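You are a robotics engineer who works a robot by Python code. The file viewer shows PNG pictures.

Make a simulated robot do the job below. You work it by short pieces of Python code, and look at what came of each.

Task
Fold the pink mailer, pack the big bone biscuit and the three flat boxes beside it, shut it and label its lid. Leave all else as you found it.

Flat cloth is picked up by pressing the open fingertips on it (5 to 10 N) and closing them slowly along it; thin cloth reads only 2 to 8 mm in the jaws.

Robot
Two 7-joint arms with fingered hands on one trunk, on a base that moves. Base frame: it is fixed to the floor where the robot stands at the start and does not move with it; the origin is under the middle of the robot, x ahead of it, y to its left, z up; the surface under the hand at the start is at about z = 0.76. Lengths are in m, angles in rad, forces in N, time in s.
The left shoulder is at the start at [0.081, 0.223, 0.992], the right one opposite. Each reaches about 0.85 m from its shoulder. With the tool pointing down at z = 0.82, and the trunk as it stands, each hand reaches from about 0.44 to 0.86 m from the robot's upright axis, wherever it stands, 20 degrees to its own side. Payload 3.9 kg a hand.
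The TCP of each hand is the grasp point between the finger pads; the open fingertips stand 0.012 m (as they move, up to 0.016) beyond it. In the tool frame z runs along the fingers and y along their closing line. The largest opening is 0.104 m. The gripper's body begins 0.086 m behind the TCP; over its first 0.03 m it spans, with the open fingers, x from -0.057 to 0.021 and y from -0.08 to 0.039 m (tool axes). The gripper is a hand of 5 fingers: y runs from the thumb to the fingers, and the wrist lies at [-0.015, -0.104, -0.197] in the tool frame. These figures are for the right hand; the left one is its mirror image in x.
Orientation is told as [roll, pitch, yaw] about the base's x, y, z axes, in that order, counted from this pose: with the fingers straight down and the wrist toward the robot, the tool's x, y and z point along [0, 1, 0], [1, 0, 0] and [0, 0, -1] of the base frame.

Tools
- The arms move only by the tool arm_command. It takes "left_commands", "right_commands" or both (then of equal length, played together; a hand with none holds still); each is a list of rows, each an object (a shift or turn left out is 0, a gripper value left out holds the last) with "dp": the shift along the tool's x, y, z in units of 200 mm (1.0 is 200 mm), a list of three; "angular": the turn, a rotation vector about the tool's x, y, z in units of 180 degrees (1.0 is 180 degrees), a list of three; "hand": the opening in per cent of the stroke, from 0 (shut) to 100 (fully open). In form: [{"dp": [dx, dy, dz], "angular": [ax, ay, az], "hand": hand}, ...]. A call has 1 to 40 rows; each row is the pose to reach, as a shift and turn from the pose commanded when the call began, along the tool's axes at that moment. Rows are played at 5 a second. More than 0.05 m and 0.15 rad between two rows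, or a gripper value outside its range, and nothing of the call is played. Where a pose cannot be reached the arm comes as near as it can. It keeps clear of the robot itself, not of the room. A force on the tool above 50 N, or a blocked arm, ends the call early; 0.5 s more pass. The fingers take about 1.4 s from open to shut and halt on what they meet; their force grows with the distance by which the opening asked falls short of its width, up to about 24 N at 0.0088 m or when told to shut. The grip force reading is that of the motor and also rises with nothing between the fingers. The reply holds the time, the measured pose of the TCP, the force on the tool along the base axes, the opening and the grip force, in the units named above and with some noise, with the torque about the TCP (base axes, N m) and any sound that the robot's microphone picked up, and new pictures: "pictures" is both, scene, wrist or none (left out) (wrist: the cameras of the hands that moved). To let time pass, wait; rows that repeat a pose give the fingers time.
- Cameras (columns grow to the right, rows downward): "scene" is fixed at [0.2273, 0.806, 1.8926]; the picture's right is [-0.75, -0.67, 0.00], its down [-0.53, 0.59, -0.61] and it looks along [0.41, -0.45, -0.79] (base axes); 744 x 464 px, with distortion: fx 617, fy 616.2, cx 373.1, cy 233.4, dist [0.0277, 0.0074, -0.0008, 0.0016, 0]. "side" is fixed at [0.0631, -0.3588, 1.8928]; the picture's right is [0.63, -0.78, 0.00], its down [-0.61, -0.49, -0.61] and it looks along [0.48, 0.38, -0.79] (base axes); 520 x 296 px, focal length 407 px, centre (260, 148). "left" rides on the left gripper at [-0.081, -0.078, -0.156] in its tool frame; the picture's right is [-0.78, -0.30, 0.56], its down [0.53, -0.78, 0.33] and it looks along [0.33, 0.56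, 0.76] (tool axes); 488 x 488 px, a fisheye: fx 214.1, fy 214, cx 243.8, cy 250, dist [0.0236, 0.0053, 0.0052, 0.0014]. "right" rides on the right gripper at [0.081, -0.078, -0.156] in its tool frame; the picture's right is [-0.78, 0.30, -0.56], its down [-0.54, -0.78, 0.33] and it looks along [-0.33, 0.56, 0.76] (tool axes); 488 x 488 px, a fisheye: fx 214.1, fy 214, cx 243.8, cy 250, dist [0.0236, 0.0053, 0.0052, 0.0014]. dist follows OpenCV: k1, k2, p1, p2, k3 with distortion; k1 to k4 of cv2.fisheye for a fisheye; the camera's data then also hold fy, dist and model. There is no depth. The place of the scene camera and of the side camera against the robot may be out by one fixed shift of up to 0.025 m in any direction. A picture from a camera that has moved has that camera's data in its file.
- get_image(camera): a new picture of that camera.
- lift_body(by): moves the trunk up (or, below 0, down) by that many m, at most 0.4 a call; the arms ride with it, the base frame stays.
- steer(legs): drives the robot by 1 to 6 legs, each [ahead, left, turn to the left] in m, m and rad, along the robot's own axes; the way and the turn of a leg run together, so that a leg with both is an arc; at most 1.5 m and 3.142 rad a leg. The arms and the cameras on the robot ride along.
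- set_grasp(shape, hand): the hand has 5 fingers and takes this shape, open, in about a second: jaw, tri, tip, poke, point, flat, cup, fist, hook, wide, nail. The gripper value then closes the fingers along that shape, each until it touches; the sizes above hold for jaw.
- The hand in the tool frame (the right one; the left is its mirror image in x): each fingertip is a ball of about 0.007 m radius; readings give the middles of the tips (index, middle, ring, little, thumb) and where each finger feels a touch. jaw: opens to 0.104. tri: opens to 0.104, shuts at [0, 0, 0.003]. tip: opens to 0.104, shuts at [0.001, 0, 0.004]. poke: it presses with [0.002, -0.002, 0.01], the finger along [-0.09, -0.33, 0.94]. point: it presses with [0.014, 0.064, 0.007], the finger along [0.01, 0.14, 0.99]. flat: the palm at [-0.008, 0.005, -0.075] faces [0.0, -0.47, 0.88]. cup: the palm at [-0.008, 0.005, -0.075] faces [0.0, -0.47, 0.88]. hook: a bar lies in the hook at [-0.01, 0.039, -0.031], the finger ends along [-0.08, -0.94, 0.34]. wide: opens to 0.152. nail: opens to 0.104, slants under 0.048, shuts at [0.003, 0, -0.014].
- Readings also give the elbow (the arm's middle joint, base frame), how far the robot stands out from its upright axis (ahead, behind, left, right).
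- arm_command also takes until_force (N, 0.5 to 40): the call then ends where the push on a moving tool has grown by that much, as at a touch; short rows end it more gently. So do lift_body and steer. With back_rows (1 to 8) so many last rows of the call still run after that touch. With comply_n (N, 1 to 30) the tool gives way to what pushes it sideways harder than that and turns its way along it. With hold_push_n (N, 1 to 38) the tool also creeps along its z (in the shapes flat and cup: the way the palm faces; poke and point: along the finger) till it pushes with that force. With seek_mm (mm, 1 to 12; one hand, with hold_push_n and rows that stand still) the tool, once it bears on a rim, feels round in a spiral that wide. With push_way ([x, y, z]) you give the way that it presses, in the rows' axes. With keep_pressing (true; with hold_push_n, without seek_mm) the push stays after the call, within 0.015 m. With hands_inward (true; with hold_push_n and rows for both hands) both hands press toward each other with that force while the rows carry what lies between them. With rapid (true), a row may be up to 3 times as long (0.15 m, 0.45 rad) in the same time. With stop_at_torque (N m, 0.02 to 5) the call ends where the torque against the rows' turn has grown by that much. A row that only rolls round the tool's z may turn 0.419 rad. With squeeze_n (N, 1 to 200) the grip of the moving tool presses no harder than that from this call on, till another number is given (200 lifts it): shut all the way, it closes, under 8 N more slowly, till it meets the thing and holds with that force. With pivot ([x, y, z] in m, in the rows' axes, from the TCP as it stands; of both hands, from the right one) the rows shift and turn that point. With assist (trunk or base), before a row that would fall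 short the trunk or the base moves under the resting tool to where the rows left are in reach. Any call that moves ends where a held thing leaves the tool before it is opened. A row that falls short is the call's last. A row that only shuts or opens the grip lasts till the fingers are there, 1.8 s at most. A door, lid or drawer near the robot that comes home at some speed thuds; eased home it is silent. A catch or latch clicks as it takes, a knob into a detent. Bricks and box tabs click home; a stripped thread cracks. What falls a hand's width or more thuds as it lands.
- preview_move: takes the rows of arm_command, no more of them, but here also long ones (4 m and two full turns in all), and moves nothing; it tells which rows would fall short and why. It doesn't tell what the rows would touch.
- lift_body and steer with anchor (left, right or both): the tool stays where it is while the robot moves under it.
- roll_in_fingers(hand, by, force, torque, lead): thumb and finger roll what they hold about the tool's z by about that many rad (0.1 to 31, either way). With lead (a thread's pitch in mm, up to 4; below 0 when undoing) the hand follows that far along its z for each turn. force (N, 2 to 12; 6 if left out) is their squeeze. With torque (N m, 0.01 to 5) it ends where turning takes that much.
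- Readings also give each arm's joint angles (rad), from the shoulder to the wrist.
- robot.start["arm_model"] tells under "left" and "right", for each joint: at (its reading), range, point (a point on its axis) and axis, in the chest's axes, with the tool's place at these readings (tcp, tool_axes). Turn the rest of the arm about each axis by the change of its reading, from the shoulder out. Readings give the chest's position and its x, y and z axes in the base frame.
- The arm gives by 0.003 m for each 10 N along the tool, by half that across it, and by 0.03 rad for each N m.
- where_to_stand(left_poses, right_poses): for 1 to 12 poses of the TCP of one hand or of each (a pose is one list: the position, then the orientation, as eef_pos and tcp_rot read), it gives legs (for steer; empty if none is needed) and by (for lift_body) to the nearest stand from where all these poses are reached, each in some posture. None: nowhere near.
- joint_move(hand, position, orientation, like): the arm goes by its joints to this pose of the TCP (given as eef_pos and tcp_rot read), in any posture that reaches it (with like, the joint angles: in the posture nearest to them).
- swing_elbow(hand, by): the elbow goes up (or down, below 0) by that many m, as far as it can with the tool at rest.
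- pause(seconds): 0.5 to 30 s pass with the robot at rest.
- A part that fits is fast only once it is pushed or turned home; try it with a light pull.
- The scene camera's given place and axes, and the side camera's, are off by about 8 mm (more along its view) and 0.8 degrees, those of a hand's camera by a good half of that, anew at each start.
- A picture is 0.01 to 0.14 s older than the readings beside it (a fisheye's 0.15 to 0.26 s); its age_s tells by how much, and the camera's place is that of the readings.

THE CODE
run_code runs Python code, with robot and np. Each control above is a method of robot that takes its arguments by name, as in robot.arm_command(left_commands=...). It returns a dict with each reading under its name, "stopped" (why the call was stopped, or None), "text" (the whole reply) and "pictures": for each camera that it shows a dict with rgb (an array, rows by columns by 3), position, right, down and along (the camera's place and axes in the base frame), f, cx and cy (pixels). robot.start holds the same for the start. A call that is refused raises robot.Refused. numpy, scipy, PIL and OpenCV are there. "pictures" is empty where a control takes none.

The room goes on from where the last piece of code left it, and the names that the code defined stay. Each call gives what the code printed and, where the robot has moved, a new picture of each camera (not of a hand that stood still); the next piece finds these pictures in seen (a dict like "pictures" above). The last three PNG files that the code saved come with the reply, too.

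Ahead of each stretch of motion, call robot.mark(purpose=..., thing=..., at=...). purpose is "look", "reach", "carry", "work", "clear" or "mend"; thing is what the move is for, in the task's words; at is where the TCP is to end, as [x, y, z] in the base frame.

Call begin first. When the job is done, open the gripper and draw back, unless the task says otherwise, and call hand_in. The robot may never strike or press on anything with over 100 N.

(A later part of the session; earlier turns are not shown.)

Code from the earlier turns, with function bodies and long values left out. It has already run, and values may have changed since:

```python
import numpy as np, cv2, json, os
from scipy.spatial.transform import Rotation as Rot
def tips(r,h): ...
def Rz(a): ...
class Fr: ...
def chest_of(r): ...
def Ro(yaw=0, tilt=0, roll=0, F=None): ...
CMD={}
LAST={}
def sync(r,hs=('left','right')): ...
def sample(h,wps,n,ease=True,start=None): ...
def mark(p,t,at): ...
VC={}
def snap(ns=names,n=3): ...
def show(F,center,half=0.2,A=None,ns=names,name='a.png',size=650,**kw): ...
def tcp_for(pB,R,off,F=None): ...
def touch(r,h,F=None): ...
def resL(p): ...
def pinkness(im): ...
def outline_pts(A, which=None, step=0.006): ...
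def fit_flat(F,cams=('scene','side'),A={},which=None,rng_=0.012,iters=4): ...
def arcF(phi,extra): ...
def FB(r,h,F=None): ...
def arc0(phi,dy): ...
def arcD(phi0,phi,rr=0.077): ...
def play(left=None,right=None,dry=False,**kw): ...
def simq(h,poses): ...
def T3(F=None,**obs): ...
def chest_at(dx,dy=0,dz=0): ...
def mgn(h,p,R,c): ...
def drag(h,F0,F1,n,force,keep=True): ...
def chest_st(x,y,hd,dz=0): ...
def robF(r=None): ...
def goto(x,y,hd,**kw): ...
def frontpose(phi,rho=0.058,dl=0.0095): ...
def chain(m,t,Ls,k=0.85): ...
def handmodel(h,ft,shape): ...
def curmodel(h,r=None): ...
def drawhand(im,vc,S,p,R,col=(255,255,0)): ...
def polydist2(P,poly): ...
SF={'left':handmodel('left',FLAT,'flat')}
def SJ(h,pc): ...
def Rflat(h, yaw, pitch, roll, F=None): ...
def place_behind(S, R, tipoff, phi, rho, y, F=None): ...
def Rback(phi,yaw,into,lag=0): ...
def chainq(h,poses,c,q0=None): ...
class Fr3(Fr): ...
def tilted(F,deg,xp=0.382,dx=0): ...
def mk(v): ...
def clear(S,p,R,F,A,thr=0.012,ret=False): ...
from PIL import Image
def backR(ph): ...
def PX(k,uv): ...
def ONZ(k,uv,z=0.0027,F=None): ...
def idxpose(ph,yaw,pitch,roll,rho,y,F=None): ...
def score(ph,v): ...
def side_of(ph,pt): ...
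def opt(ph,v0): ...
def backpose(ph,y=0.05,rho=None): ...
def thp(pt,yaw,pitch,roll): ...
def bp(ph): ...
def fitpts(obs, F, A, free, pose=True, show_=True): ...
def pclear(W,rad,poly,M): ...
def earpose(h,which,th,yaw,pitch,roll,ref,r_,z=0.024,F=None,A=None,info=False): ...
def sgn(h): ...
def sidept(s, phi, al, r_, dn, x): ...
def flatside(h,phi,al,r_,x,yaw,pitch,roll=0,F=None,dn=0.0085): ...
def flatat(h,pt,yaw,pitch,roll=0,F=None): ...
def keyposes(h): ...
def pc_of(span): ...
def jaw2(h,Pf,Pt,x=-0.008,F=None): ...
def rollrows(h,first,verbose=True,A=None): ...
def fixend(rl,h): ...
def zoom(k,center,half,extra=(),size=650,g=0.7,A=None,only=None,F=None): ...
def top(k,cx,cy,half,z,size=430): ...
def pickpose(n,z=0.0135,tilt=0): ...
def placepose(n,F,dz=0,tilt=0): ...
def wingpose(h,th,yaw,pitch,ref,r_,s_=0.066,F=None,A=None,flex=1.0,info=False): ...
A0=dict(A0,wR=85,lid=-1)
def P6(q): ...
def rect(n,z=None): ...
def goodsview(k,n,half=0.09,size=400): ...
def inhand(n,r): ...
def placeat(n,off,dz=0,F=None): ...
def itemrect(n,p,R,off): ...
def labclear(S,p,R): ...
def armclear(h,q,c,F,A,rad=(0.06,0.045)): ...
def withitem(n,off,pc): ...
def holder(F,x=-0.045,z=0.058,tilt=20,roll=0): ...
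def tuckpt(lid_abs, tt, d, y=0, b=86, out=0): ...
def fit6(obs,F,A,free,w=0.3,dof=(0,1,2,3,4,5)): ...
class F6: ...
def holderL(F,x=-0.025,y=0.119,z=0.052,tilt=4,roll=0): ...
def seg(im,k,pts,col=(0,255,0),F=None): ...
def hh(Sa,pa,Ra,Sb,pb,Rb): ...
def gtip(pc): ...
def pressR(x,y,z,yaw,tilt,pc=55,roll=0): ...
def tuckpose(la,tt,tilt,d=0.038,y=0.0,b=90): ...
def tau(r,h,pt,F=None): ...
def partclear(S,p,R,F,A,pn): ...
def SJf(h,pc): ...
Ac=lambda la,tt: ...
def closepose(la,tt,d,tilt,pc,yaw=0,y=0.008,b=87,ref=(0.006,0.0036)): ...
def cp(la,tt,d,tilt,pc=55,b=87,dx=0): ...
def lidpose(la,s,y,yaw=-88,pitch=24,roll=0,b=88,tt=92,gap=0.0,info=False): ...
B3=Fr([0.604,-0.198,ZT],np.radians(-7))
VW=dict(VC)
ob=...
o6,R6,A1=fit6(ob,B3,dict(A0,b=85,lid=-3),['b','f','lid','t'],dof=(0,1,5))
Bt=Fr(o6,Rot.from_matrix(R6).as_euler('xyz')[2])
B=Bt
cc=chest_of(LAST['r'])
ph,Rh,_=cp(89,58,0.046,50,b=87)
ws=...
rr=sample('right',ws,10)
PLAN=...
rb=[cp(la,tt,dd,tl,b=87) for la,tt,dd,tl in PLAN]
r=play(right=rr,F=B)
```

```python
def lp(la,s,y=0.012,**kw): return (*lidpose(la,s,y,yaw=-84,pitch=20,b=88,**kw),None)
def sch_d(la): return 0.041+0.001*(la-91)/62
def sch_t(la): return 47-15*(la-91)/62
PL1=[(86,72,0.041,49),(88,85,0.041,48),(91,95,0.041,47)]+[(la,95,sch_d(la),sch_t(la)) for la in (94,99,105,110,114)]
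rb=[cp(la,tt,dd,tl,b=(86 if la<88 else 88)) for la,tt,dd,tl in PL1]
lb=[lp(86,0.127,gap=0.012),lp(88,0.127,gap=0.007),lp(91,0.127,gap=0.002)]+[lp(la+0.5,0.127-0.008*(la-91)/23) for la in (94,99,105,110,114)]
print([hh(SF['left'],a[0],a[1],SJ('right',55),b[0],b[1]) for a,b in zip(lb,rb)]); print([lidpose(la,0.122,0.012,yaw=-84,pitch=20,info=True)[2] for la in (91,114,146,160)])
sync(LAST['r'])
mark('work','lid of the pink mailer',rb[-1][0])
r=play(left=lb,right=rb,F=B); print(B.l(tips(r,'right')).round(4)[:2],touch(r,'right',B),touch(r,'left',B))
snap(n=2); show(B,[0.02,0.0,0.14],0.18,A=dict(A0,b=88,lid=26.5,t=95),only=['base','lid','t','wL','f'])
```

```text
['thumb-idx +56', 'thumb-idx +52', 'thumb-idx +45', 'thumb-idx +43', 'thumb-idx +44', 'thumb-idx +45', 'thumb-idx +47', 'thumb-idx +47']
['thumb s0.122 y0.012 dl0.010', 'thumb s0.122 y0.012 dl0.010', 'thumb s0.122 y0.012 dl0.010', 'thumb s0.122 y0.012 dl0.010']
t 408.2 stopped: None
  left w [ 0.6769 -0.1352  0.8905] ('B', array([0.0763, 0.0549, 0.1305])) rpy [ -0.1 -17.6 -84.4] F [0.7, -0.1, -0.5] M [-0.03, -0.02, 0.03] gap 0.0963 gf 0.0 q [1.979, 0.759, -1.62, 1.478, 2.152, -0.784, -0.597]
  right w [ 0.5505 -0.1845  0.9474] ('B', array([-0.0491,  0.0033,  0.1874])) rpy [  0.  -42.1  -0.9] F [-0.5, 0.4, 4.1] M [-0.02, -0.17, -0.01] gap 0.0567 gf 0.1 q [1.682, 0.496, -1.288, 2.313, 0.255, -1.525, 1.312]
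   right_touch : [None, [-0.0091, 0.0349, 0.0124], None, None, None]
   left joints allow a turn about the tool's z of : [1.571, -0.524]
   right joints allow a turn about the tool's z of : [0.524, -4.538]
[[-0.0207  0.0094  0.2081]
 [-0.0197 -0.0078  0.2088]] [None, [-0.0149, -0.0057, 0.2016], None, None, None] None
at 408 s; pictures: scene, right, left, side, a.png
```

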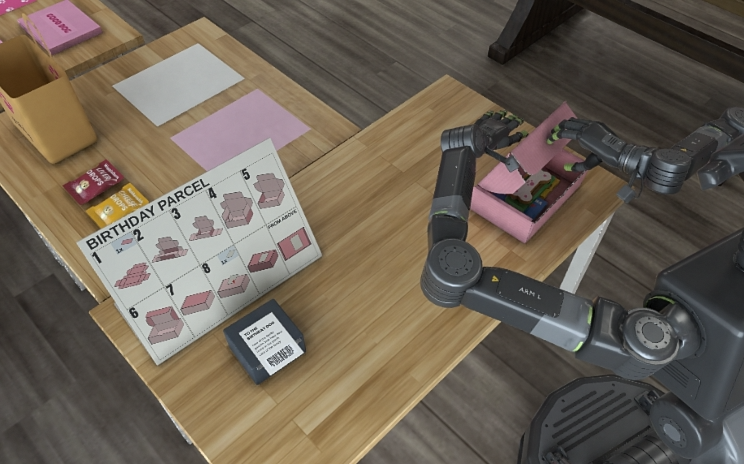

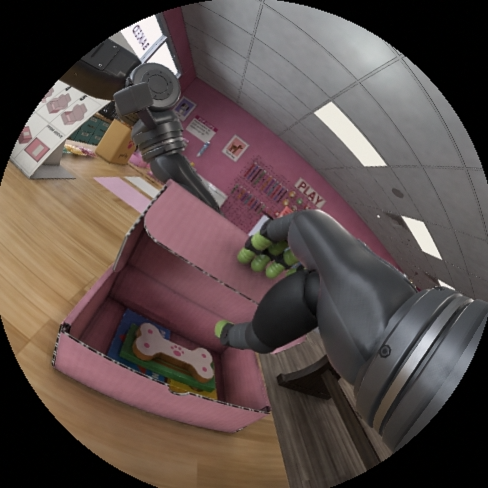

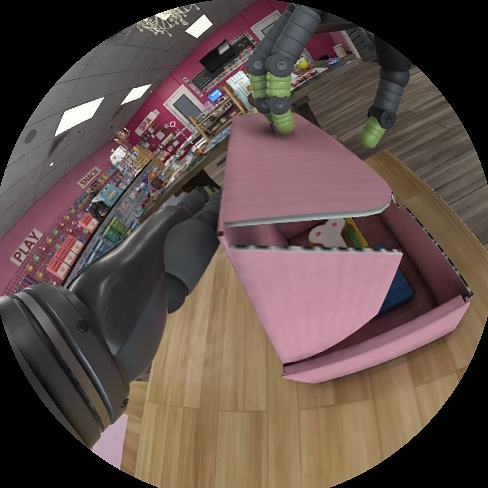

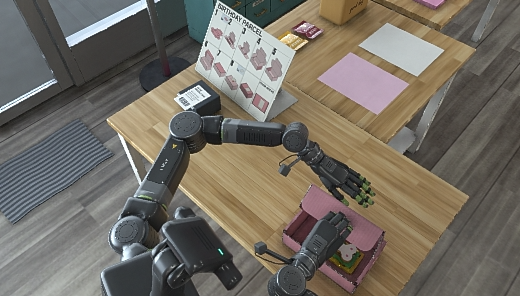

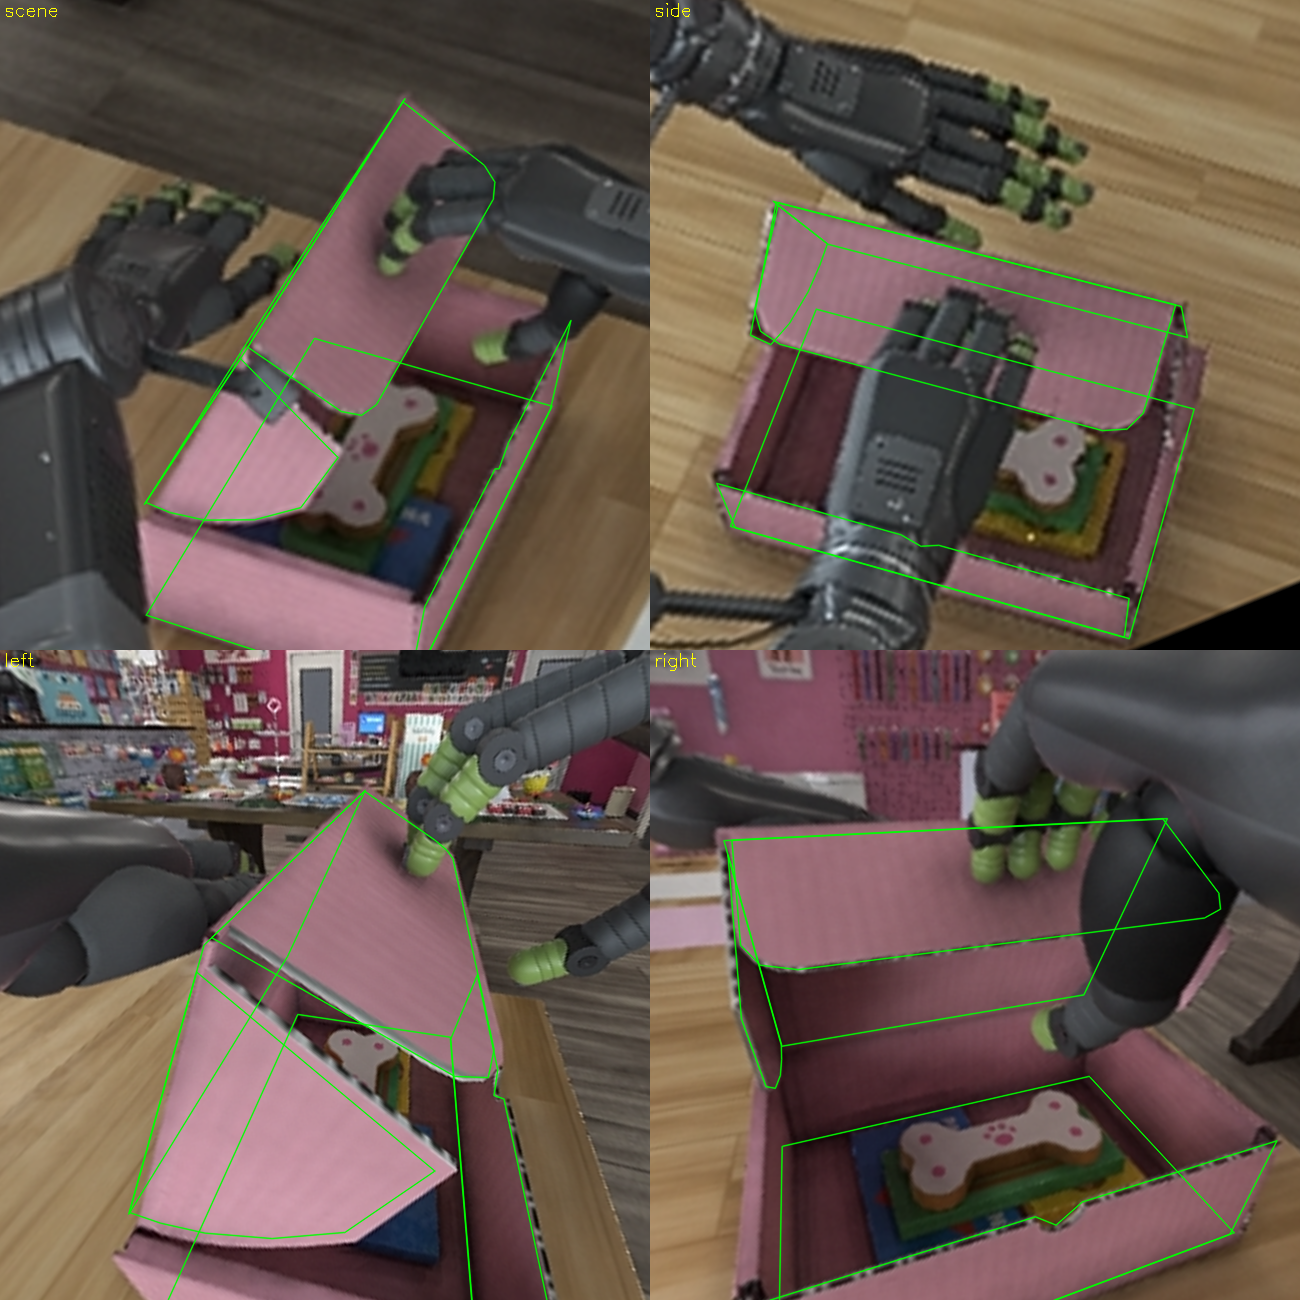

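```python
PL2=[(la,95,sch_d(la),sch_t(la)) for la in (118,123,128,132,135)]
rb=[cp(la,tt,dd,tl,b=88) for la,tt,dd,tl in PL2]
lb=[lp(la+1.2,0.119) for la,*_ in PL2]
r=play(left=lb,right=rb,F=B); print(B.l(tips(r,'right')).round(4)[:2],touch(r,'right',B),touch(r,'left',B))
snap(n=2); show(B,[0.0,0.0,0.11],0.17,A=dict(A0,b=88,lid=48,t=95),only=['base','lid','t','wL','wR','f'])
```

```text
t 409.9 stopped: None
  left w [ 0.6388 -0.134   0.8689] ('B', array([0.0382, 0.0554, 0.1089])) rpy [ -0.2 -17.8 -84.5] F [2.1, -0.5, 3.7] M [-0.18, 0.26, 0.1] gap 0.0963 gf 0.0 q [1.993, 0.82, -1.688, 1.662, 2.082, -0.667, -0.49]
  right w [ 0.5084 -0.1829  0.9022] ('B', array([-0.0912,  0.0041,  0.1422])) rpy [ -0.1 -36.6  -0.7] F [-2.5, -0.6, 0.4] M [0.01, -0.06, 0.0] gap 0.0563 gf 0.0 q [1.621, 0.518, -1.332, 2.431, 0.267, -1.625, 1.351]
   left_touch : [None, None, None, None, [-0.0445, 0.0598, -0.0399]]
   right_touch : [[0.0086, 0.0359, 0.0118], None, None, None, None]
   left joints allow a turn about the tool's z of : [2.443, -0.175]
   right joints allow a turn about the tool's z of : [0.349, -4.712]
   heard : click, click
[[-0.0613  0.0102  0.159 ]
 [-0.0599 -0.007   0.1607]] [[-0.0554, 0.0129, 0.1541], None, None, None, None] [None, None, None, None, [-0.0008, 0.0059, 0.1653]]
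at 410 s; pictures: scene, right, left, side, a.png
```

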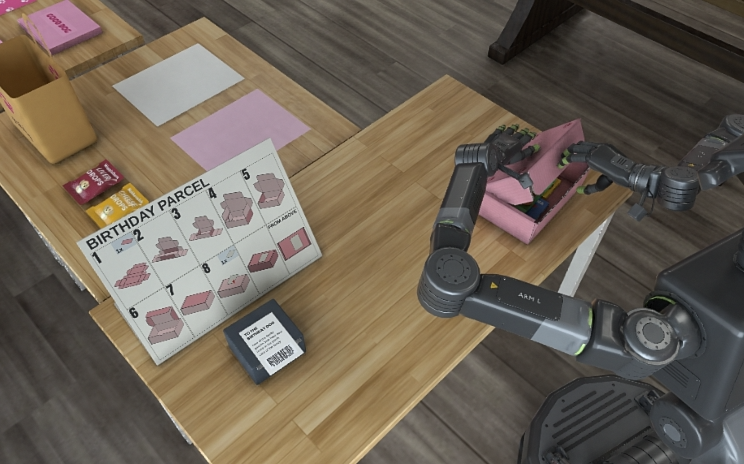

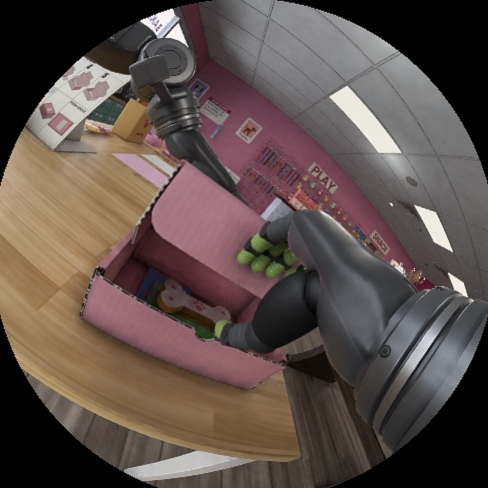

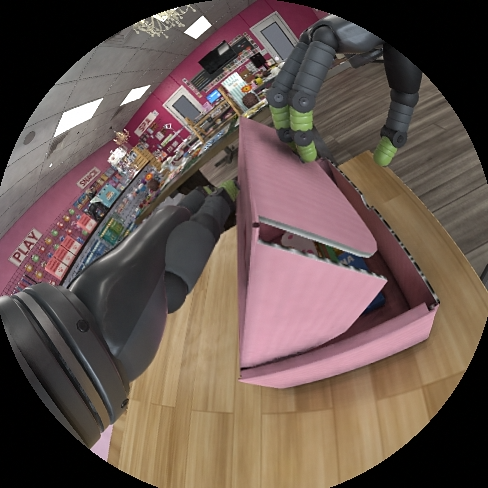

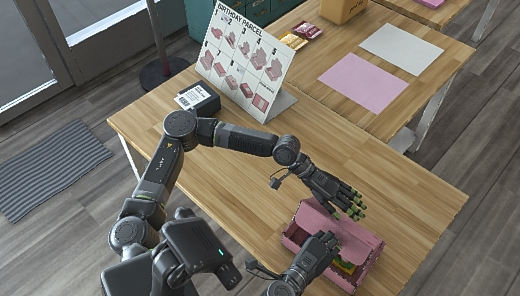

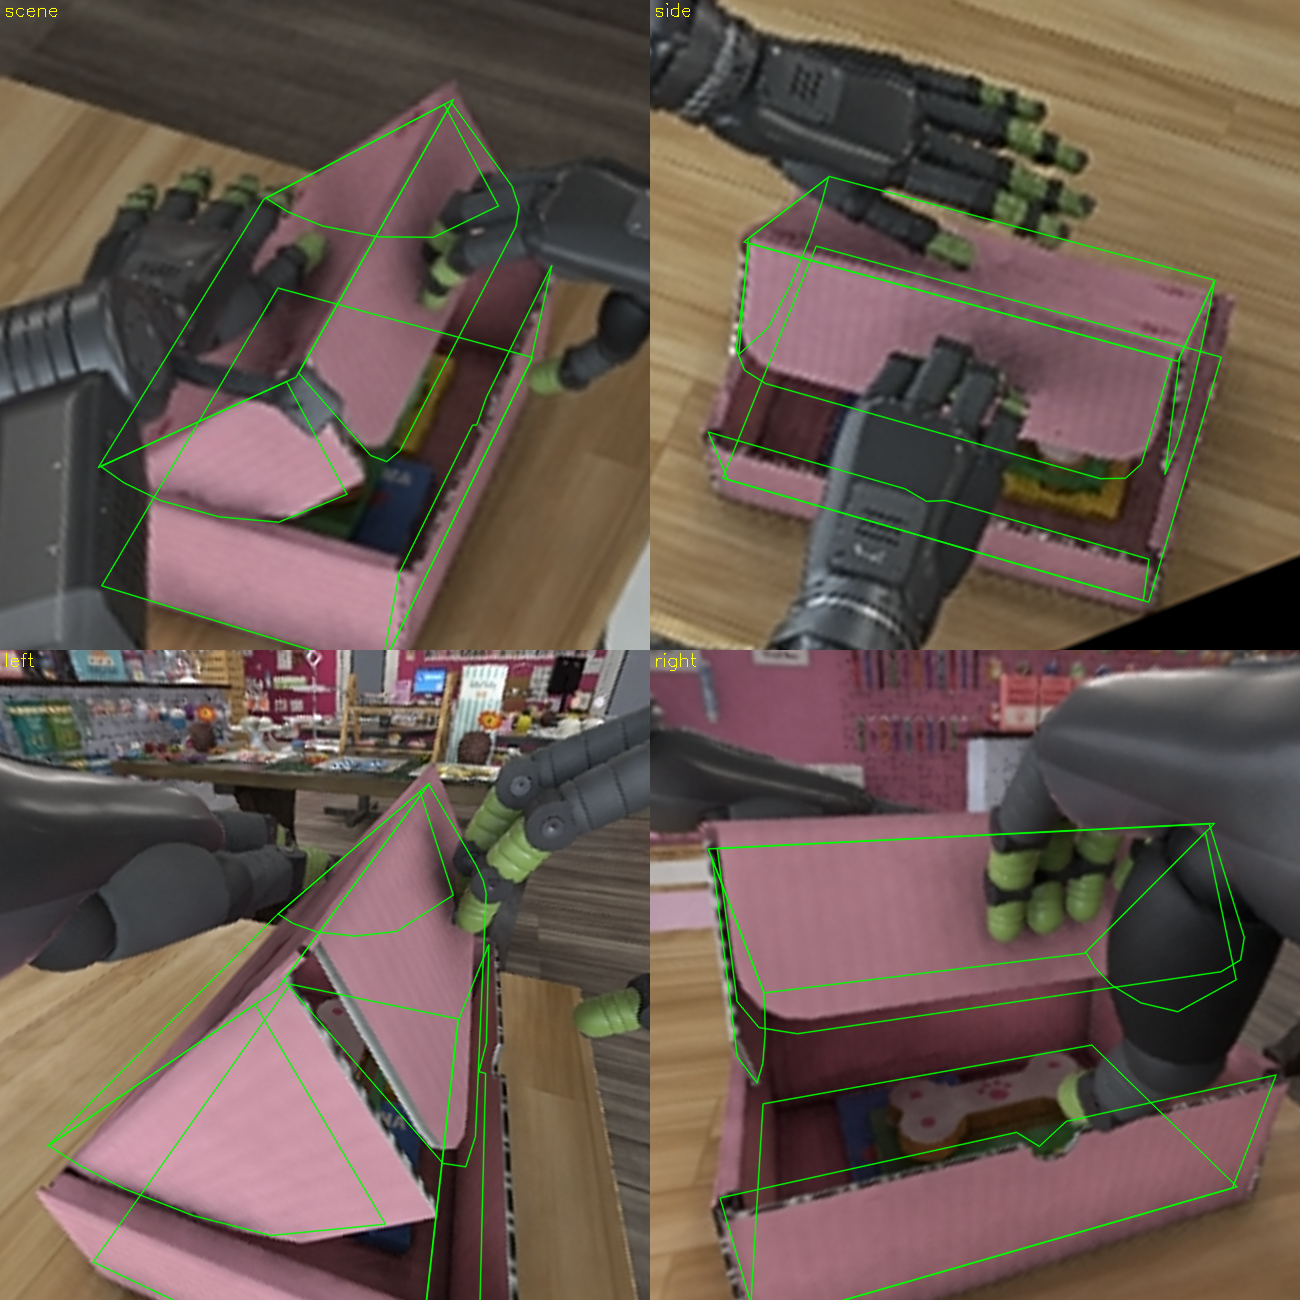

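```python
VW=dict(VC)
ob=[(VW,*o) for o in [('scene','lid',(0.31,0.111),(303,364)),('scene','lid',(0.31,-0.111),(455,83)),('scene','t',(0.382,0.088),(392,440)),('scene','wL',(0.279,0.181),(366,484)),('scene','oL',(-0.079,0.201),(400,577)),
('side','lid',(0.31,0.111),(745,238)),('side','lid',(0.31,-0.111),(1182,345)),('side','t',(0.382,-0.088),(1108,460)),('side','f',(-0.156,0.12),(707,441)),('side','base',(-0.0785,0.123),(720,490)),('side','f',(-0.156,-0.12),(1150,566)),('side','b',(0.157,-0.12),(1231,297)),
('left','lid',(0.31,0.111),(300,950)),('left','wL',(0.279,0.181),(436,1217)),('left','lid',(0.31,-0.111),(432,765)),('left','oL',(0.079,0.201),(38,1193)),
('right','lid',(0.31,0.111),(706,826)),('right','t',(0.382,0.088),(800,1016)),('right','f',(-0.145,0),(1050,1158)),('right','f',(-0.156,0.12),(718,1213)),('right','f',(-0.156,-0.12),(1282,1085))]]
o6,R6,A1=fit6(ob,B,dict(A0,b=88,lid=44,t=95),['b','f','lid','t','wL'],dof=(0,1,5))
Bt=Fr(o6,Rot.from_matrix(R6).as_euler('xyz')[2])
snap(n=5)
ims=[zoom('left',[0.03,0.113,0.085],0.055,F=Bt),zoom('side',[0.02,-0.113,0.10],0.075,F=Bt),zoom('right',[0.0,0.113,0.095],0.05,F=Bt,g=0.55),zoom('scene',[0.02,0.113,0.09],0.08,F=Bt)]
Image.fromarray(np.vstack([np.hstack(ims[:2]),np.hstack(ims[2:])])).save('a.png')
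```

```text
o [ 0.5933 -0.1888  0.76  ] rpy [0. 0. 0.] {'b': 92.1, 'f': 84.5, 'lid': 38.7, 't': 108.3, 'wL': 88.4}
 res [[0, 0], [-1, 1], [0, 0], [0, 0], [0, -2], [-2, 0], [-1, 3], [0, 1], [-1, 2], [0, 1], [0, 0], [-4, 1], [-1, -1], [-1, 0], [-1, 0], [0, -3], [-1, -1], [0, 0], [-1, -2], [2, 0], [1, -3]]
at 410 s; pictures: a.png
```

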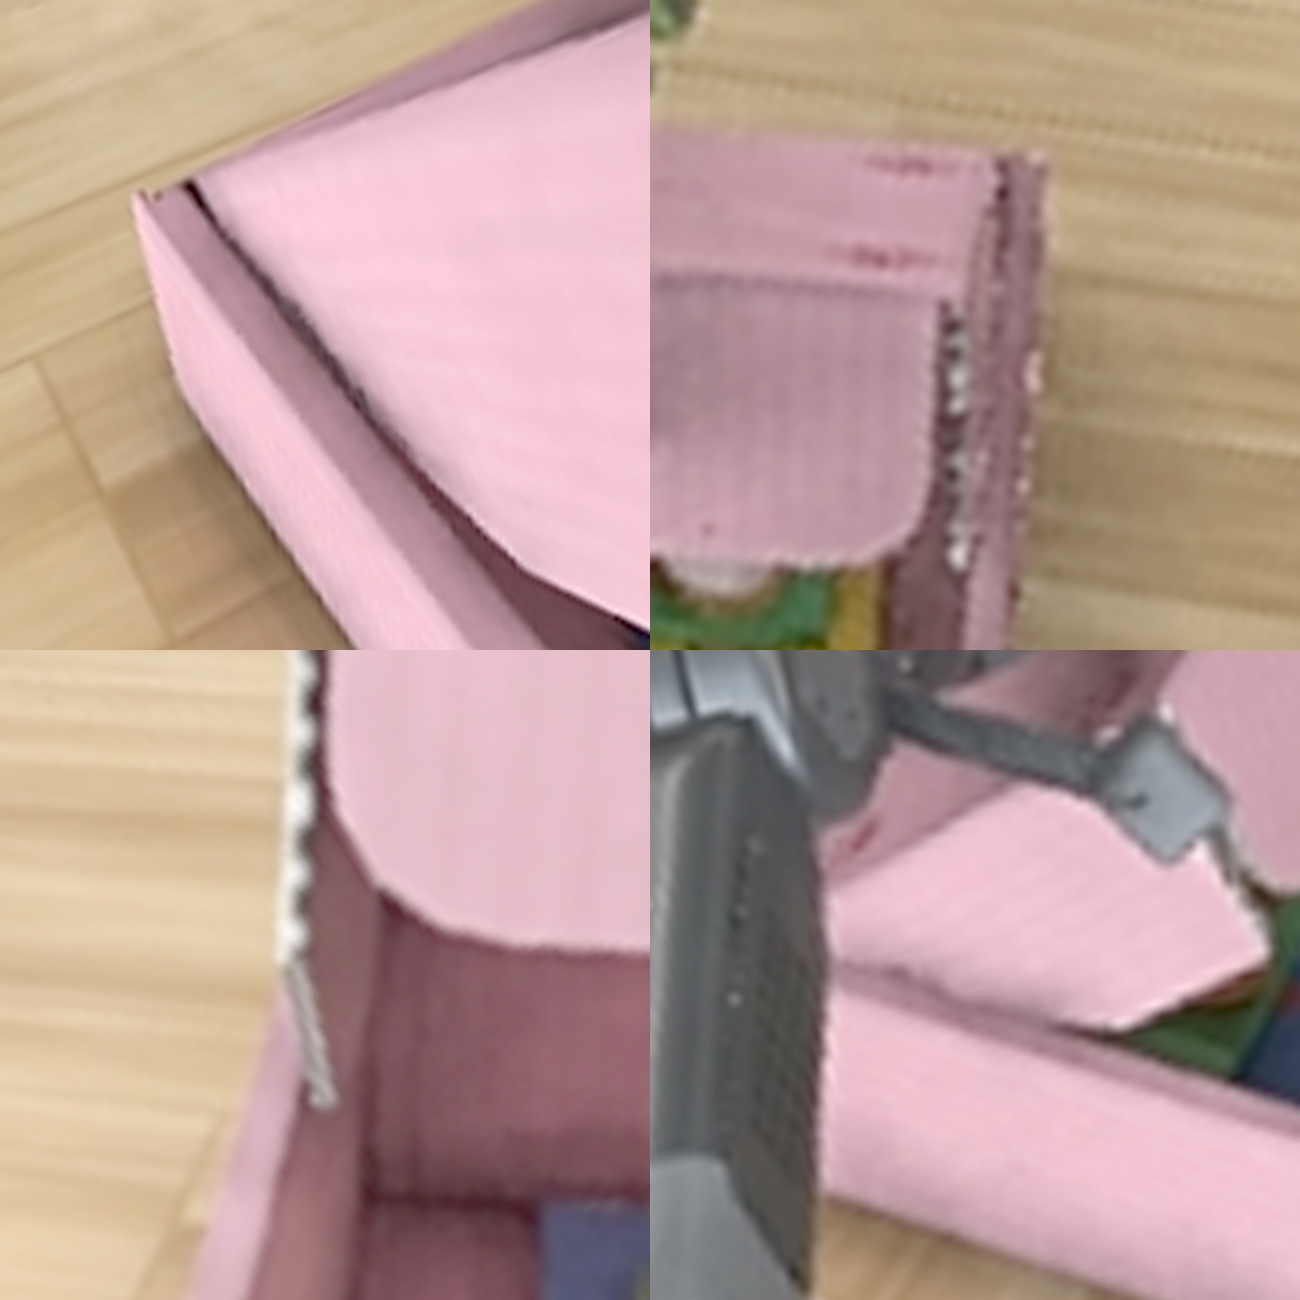

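```python
B=Bt; sync(LAST['r'])
def lp(la,s,y=0.012,b=90,**kw): return (*lidpose(la,s,y,yaw=-84,pitch=20,b=b,**kw),None)
def lidtq(r,hinge=(0.078,0,0.08)):
    a=tau(r,'left',hinge); b_=tau(r,'right',hinge); print('lid torque',round(a[0][1]+b_[0][1],3),'L',a,'R',b_)
print(B.l(CMD['left'][0]),B.l(lp(131,0.116,b=92)[0]),B.l(CMD['right'][0]),B.l(cp(131,108,0.046,36.5,b=92)[0]))
lb=[lp(la,0.116,b=91) for la in (134,136,138)]; rb=[cp(la,tt,dd,36,b=91) for la,tt,dd in ((133,105,0.045),(135,101,0.044),(137,98,0.043))]
r=play(left=lb+[lb[-1]]*3,right=rb+[rb[-1]]*3,F=B,until_force=5); lidtq(r); print(touch(r,'right',B),touch(r,'left',B))
snap(n=2); show(B,[0.0,0.0,0.11],0.17,A=dict(A0,b=91,lid=46,t=98),only=['base','lid','t','wL','wR','f'])
```

```text
[0.0455 0.0548 0.1089] [0.044  0.0555 0.1124] [-0.0849  0.0059  0.1422] [-0.0855  0.002   0.1415]
t 411.6 stopped: None
  left w [ 0.6285 -0.1337  0.8628] ('B', array([0.0352, 0.0551, 0.1028])) rpy [ -0.5 -17.7 -84. ] F [2.1, -0.9, 2.2] M [-0.11, 0.2, 0.1] gap 0.0963 gf 0.1 q [1.998, 0.836, -1.71, 1.712, 2.042, -0.635, -0.44]
  right w [ 0.4978 -0.1889  0.8945] ('B', array([-0.0955, -0.0001,  0.1345])) rpy [  0.2 -35.8  -0.2] F [-2.5, 0.5, -0.1] M [0.02, -0.01, 0.02] gap 0.0574 gf 0.0 q [1.614, 0.557, -1.344, 2.471, 0.271, -1.611, 1.365]
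   left_mean force : [3.18, -0.61, 1.74]
   left_touch : [None, None, None, None, [-0.0514, 0.0565, -0.0398]]
   right_mean force : [-3.24, 0.13, 0.18]
   right_touch : [[0.0101, 0.039, 0.0121], None, None, None, None]
   left joints allow a turn about the tool's z of : [2.618, -0.175]
   right joints allow a turn about the tool's z of : [0.349, -4.712]
lid torque 0.192 L (array([-0.   ,  0.347, -0.049]), array([ 3.18, -0.61,  1.74])) R (array([ 0.013, -0.155, -0.003]), array([-3.24,  0.13,  0.18]))
[[-0.0568, 0.0099, 0.1475], None, None, None, None] [None, None, None, None, [-0.0113, 0.0084, 0.1583]]
at 412 s; pictures: scene, right, left, side, a.png
```

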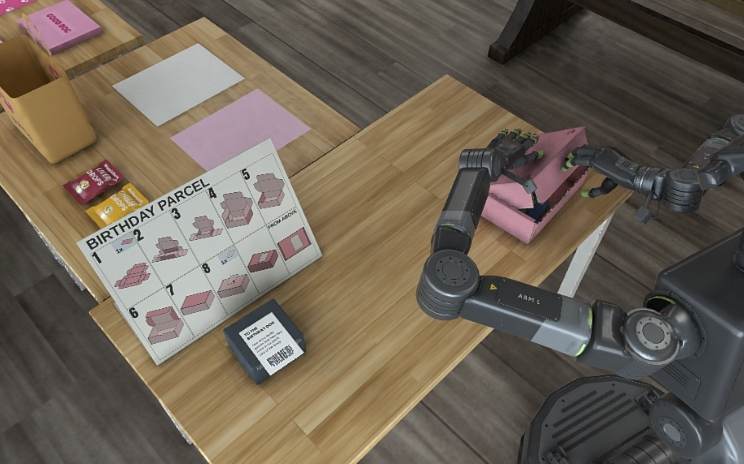

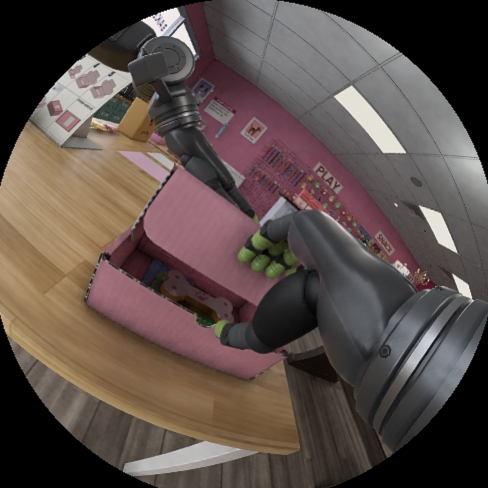

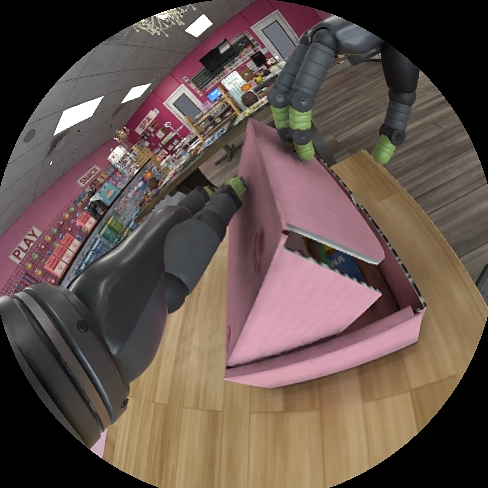

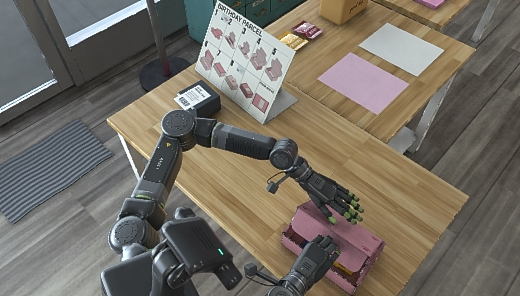

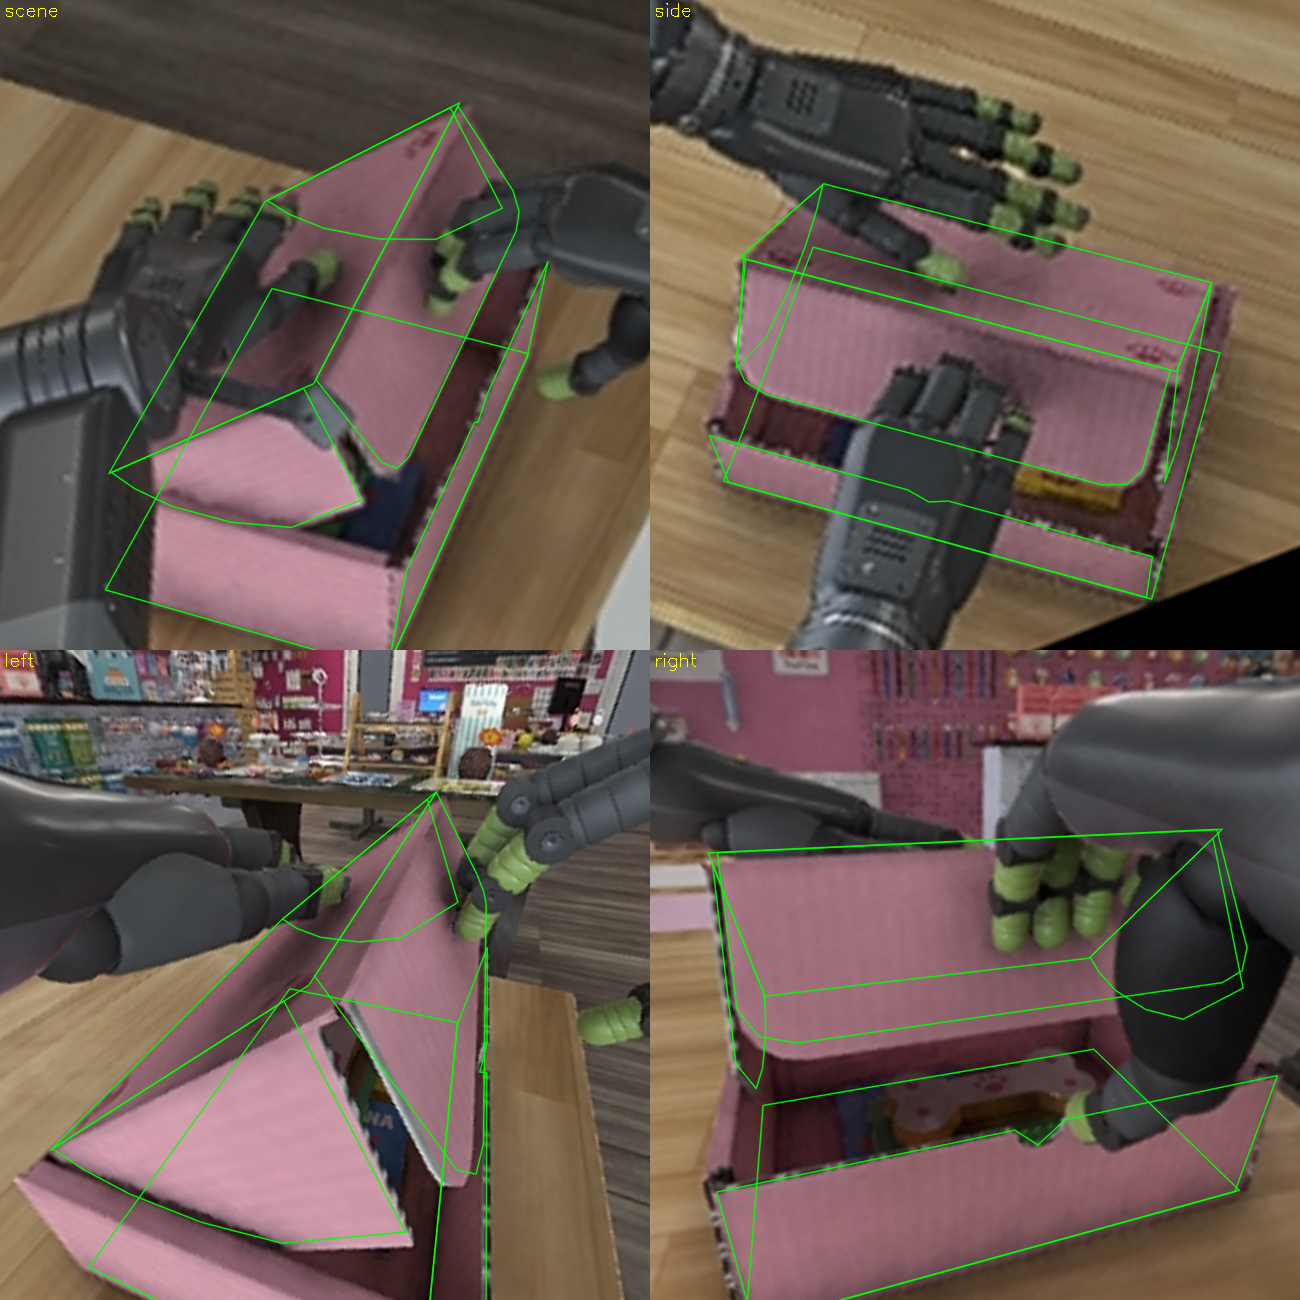

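```python
lb=[lp(la,s,b=91) for la,s in ((141,0.116),(144,0.117),(147,0.118))]; rb=[cp(la,tt,dd,tl,b=91) for la,tt,dd,tl in ((140.5,98,0.0425,35),(144,98,0.042,34),(147,98,0.0415,33))]
d=play(left=lb,right=rb,dry=True)
r=play(left=lb+[lb[-1]]*2,right=rb+[rb[-1]]*2,F=B); lidtq(r); print(touch(r,'right',B),touch(r,'left',B))
snap(n=3); show(B,[-0.03,0.0,0.10],0.15,A=dict(A0,b=91,lid=58,t=101),only=['lid','t','f'])
```

```text
PREVIEW 3 rows: every row is in reach
left fingertips at the last pose, as now bent (base frame): [[0.61, -0.218, 0.902], [0.634, -0.225, 0.895], [0.655, -0.215, 0.902], [0.675, -0.189, 0.907], [0.575, -0.176, 0.911]]
right fingertips at the last pose, as now bent (base frame): [[0.52, -0.182, 0.89], [0.52, -0.199, 0.89], [0.518, -0.215, 0.893], [0.513, -0.231, 0.904], [0.458, -0.188, 0.851]]
t 413.3 stopped: None
  left w [ 0.6136 -0.1344  0.8486] ('B', array([0.0203, 0.0544, 0.0886])) rpy [ -0.1 -17.5 -84.2] F [1.3, 0.2, -0.2] M [0.01, 0.07, 0.05] gap 0.0963 gf 0.0 q [1.997, 0.848, -1.742, 1.778, 1.979, -0.588, -0.382]
  right w [ 0.4861 -0.1872  0.8738] ('B', array([-0.1072,  0.0016,  0.1138])) rpy [  0.2 -33.   -0.1] F [-1.6, 0.7, 0.7] M [0.0, -0.1, 0.02] gap 0.0573 gf 0.1 q [1.574, 0.567, -1.363, 2.489, 0.269, -1.618, 1.368]
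   left_mean force : [0.45, -0.02, 0.27]
   left_touch : [None, None, None, None, [-0.0468, 0.0586, -0.0392]]
   right_mean force : [-2.06, 0.32, 1.72]
   right_touch : [[0.0084, 0.0384, 0.0126], None, None, None, None]
   left joints allow a turn about the tool's z of : [2.793, -0.175]
   right joints allow a turn about the tool's z of : [0.349, -4.712]
lid torque 0.238 L (array([0.025, 0.089, 0.027]), array([ 0.45, -0.02,  0.27])) R (array([-0.008,  0.149, -0.036]), array([-2.06,  0.32,  1.72]))
[[-0.0682, 0.01, 0.1242], None, None, None, None] [None, None, None, None, [-0.0218, 0.0059, 0.1437]]
at 413 s; pictures: scene, right, left, side, a.png
```

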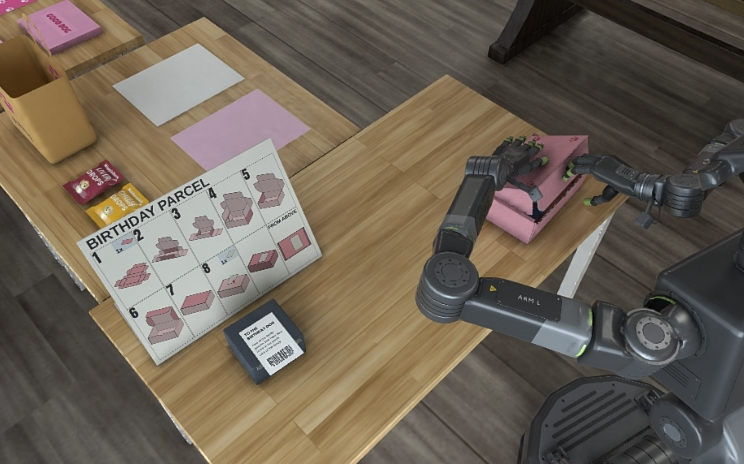

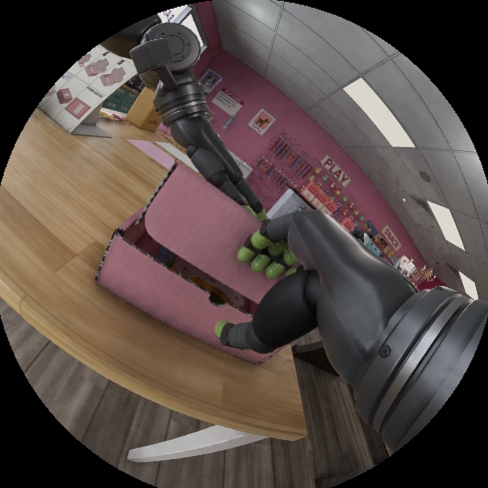

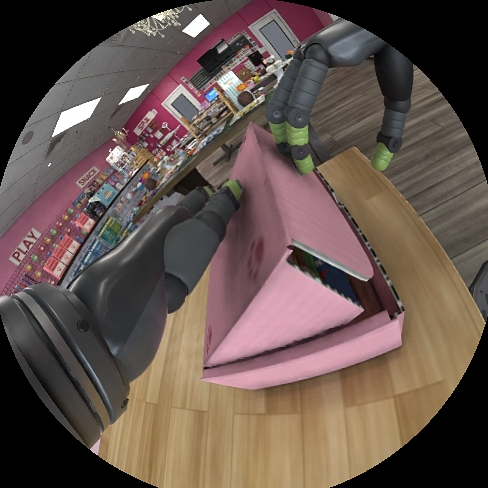

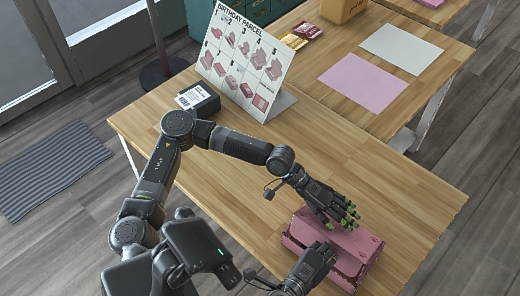

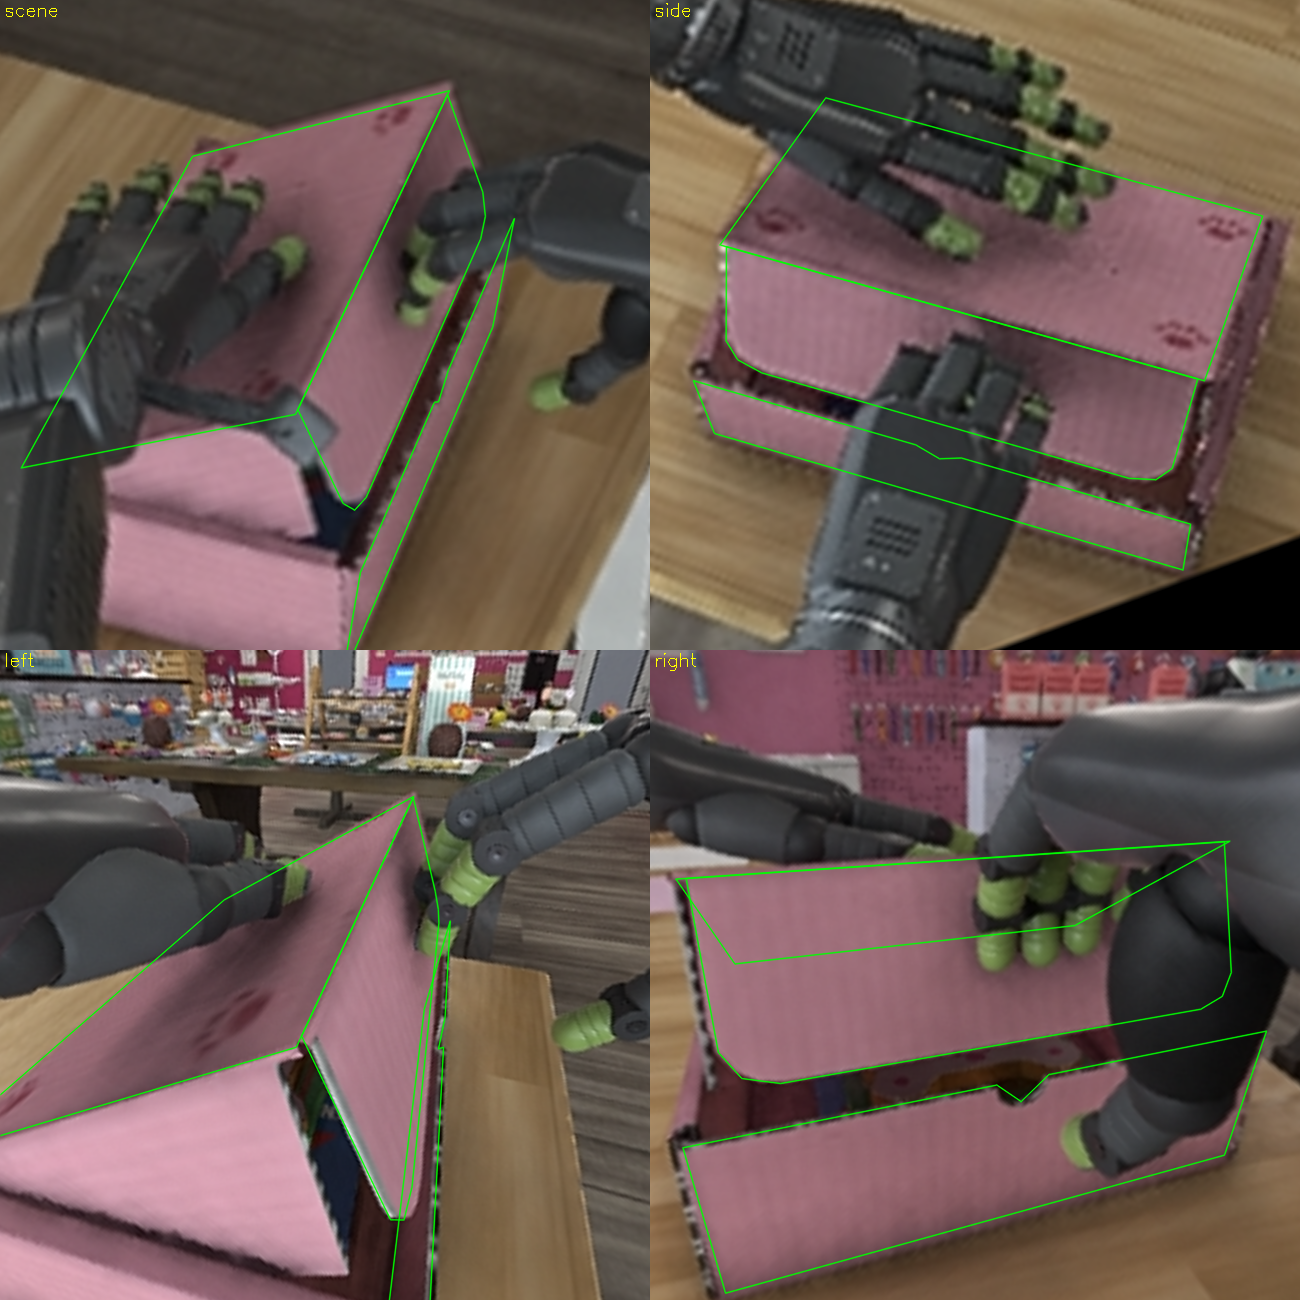

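```python
lb=[lp(la,s,b=91) for la,s in ((150,0.119),(153,0.120),(156,0.121),(159,0.122))]; rb=[cp(la,tt,dd,tl,b=91) for la,tt,dd,tl in ((150,98,0.041,31.5),(153,97,0.039,29.5),(156,96,0.036,28),(158.5,95,0.033,27))]
print([hh(SF['left'],a[0],a[1],SJ('right',55),b[0],b[1]) for a,b in zip(lb,rb)],[clear(SJ('right',55),b[0],b[1],B,dict(A0,b=91,lid=la-91,t=97),0.012) for b,la in zip(rb,(152,155,158,161))])
d=play(left=lb,right=rb,dry=True)
if 'every row' in d['text']:
    r=play(left=lb,right=rb,F=B,until_force=6); lidtq(r); print(touch(r,'right',B),touch(r,'left',B))
    snap(n=3); show(B,[-0.03,0.0,0.09],0.15,A=dict(A0,b=91,lid=70,t=98),only=['lid','t','f'])
```

```text
['thumb-mid +41', 'thumb-mid +38', 'thumb-mid +35', 'thumb-idx +32'] ['lid:mid+9 t:mid-2', 'lid:mid+7 t:mid-1', 'lid:mid+4 t:mid-2', 'lid:mid+1 t:mid-2']
PREVIEW 4 rows: every row is in reach
left fingertips at the last pose, as now bent (base frame): [[0.594, -0.217, 0.885], [0.618, -0.224, 0.878], [0.639, -0.214, 0.885], [0.658, -0.187, 0.89], [0.562, -0.176, 0.894]]
right fingertips at the last pose, as now bent (base frame): [[0.514, -0.181, 0.867], [0.514, -0.199, 0.867], [0.512, -0.215, 0.871], [0.508, -0.231, 0.882], [0.448, -0.188, 0.835]]
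t 415.0 stopped: None
  left w [ 0.5964 -0.1316  0.8331] ('B', array([0.0031, 0.0572, 0.0731])) rpy [ -0.1 -18.1 -83.6] F [2.7, 1.1, 2.2] M [-0.19, 0.19, 0.06] gap 0.0963 gf 0.1 q [2.012, 0.871, -1.813, 1.854, 1.918, -0.499, -0.316]
  right w [ 0.4784 -0.1884  0.8538] ('B', array([-0.1149,  0.0004,  0.0938])) rpy [  0.1 -26.9  -0.5] F [-3.0, -1.0, 1.0] M [0.02, -0.09, -0.11] gap 0.0558 gf 0.1 q [1.562, 0.555, -1.349, 2.473, 0.367, -1.648, 1.36]
   left_touch : [None, None, None, None, [-0.0456, 0.06, -0.04]]
   right_touch : [None, [-0.0117, 0.0521, -0.0032], None, None, None]
   left joints allow a turn about the tool's z of : [2.793, 0.0]
   right joints allow a turn about the tool's z of : [0.349, -4.538]
lid torque 0.398 L (array([-0.057,  0.336, -0.177]), array([2.7, 1.1, 2.2])) R (array([0.034, 0.062, 0.084]), array([-3., -1.,  1.]))
[None, [-0.07, -0.0117, 0.1202], None, None, None] [None, None, None, None, [-0.0372, 0.0078, 0.1299]]
at 415 s; pictures: scene, right, left, side, a.png
```

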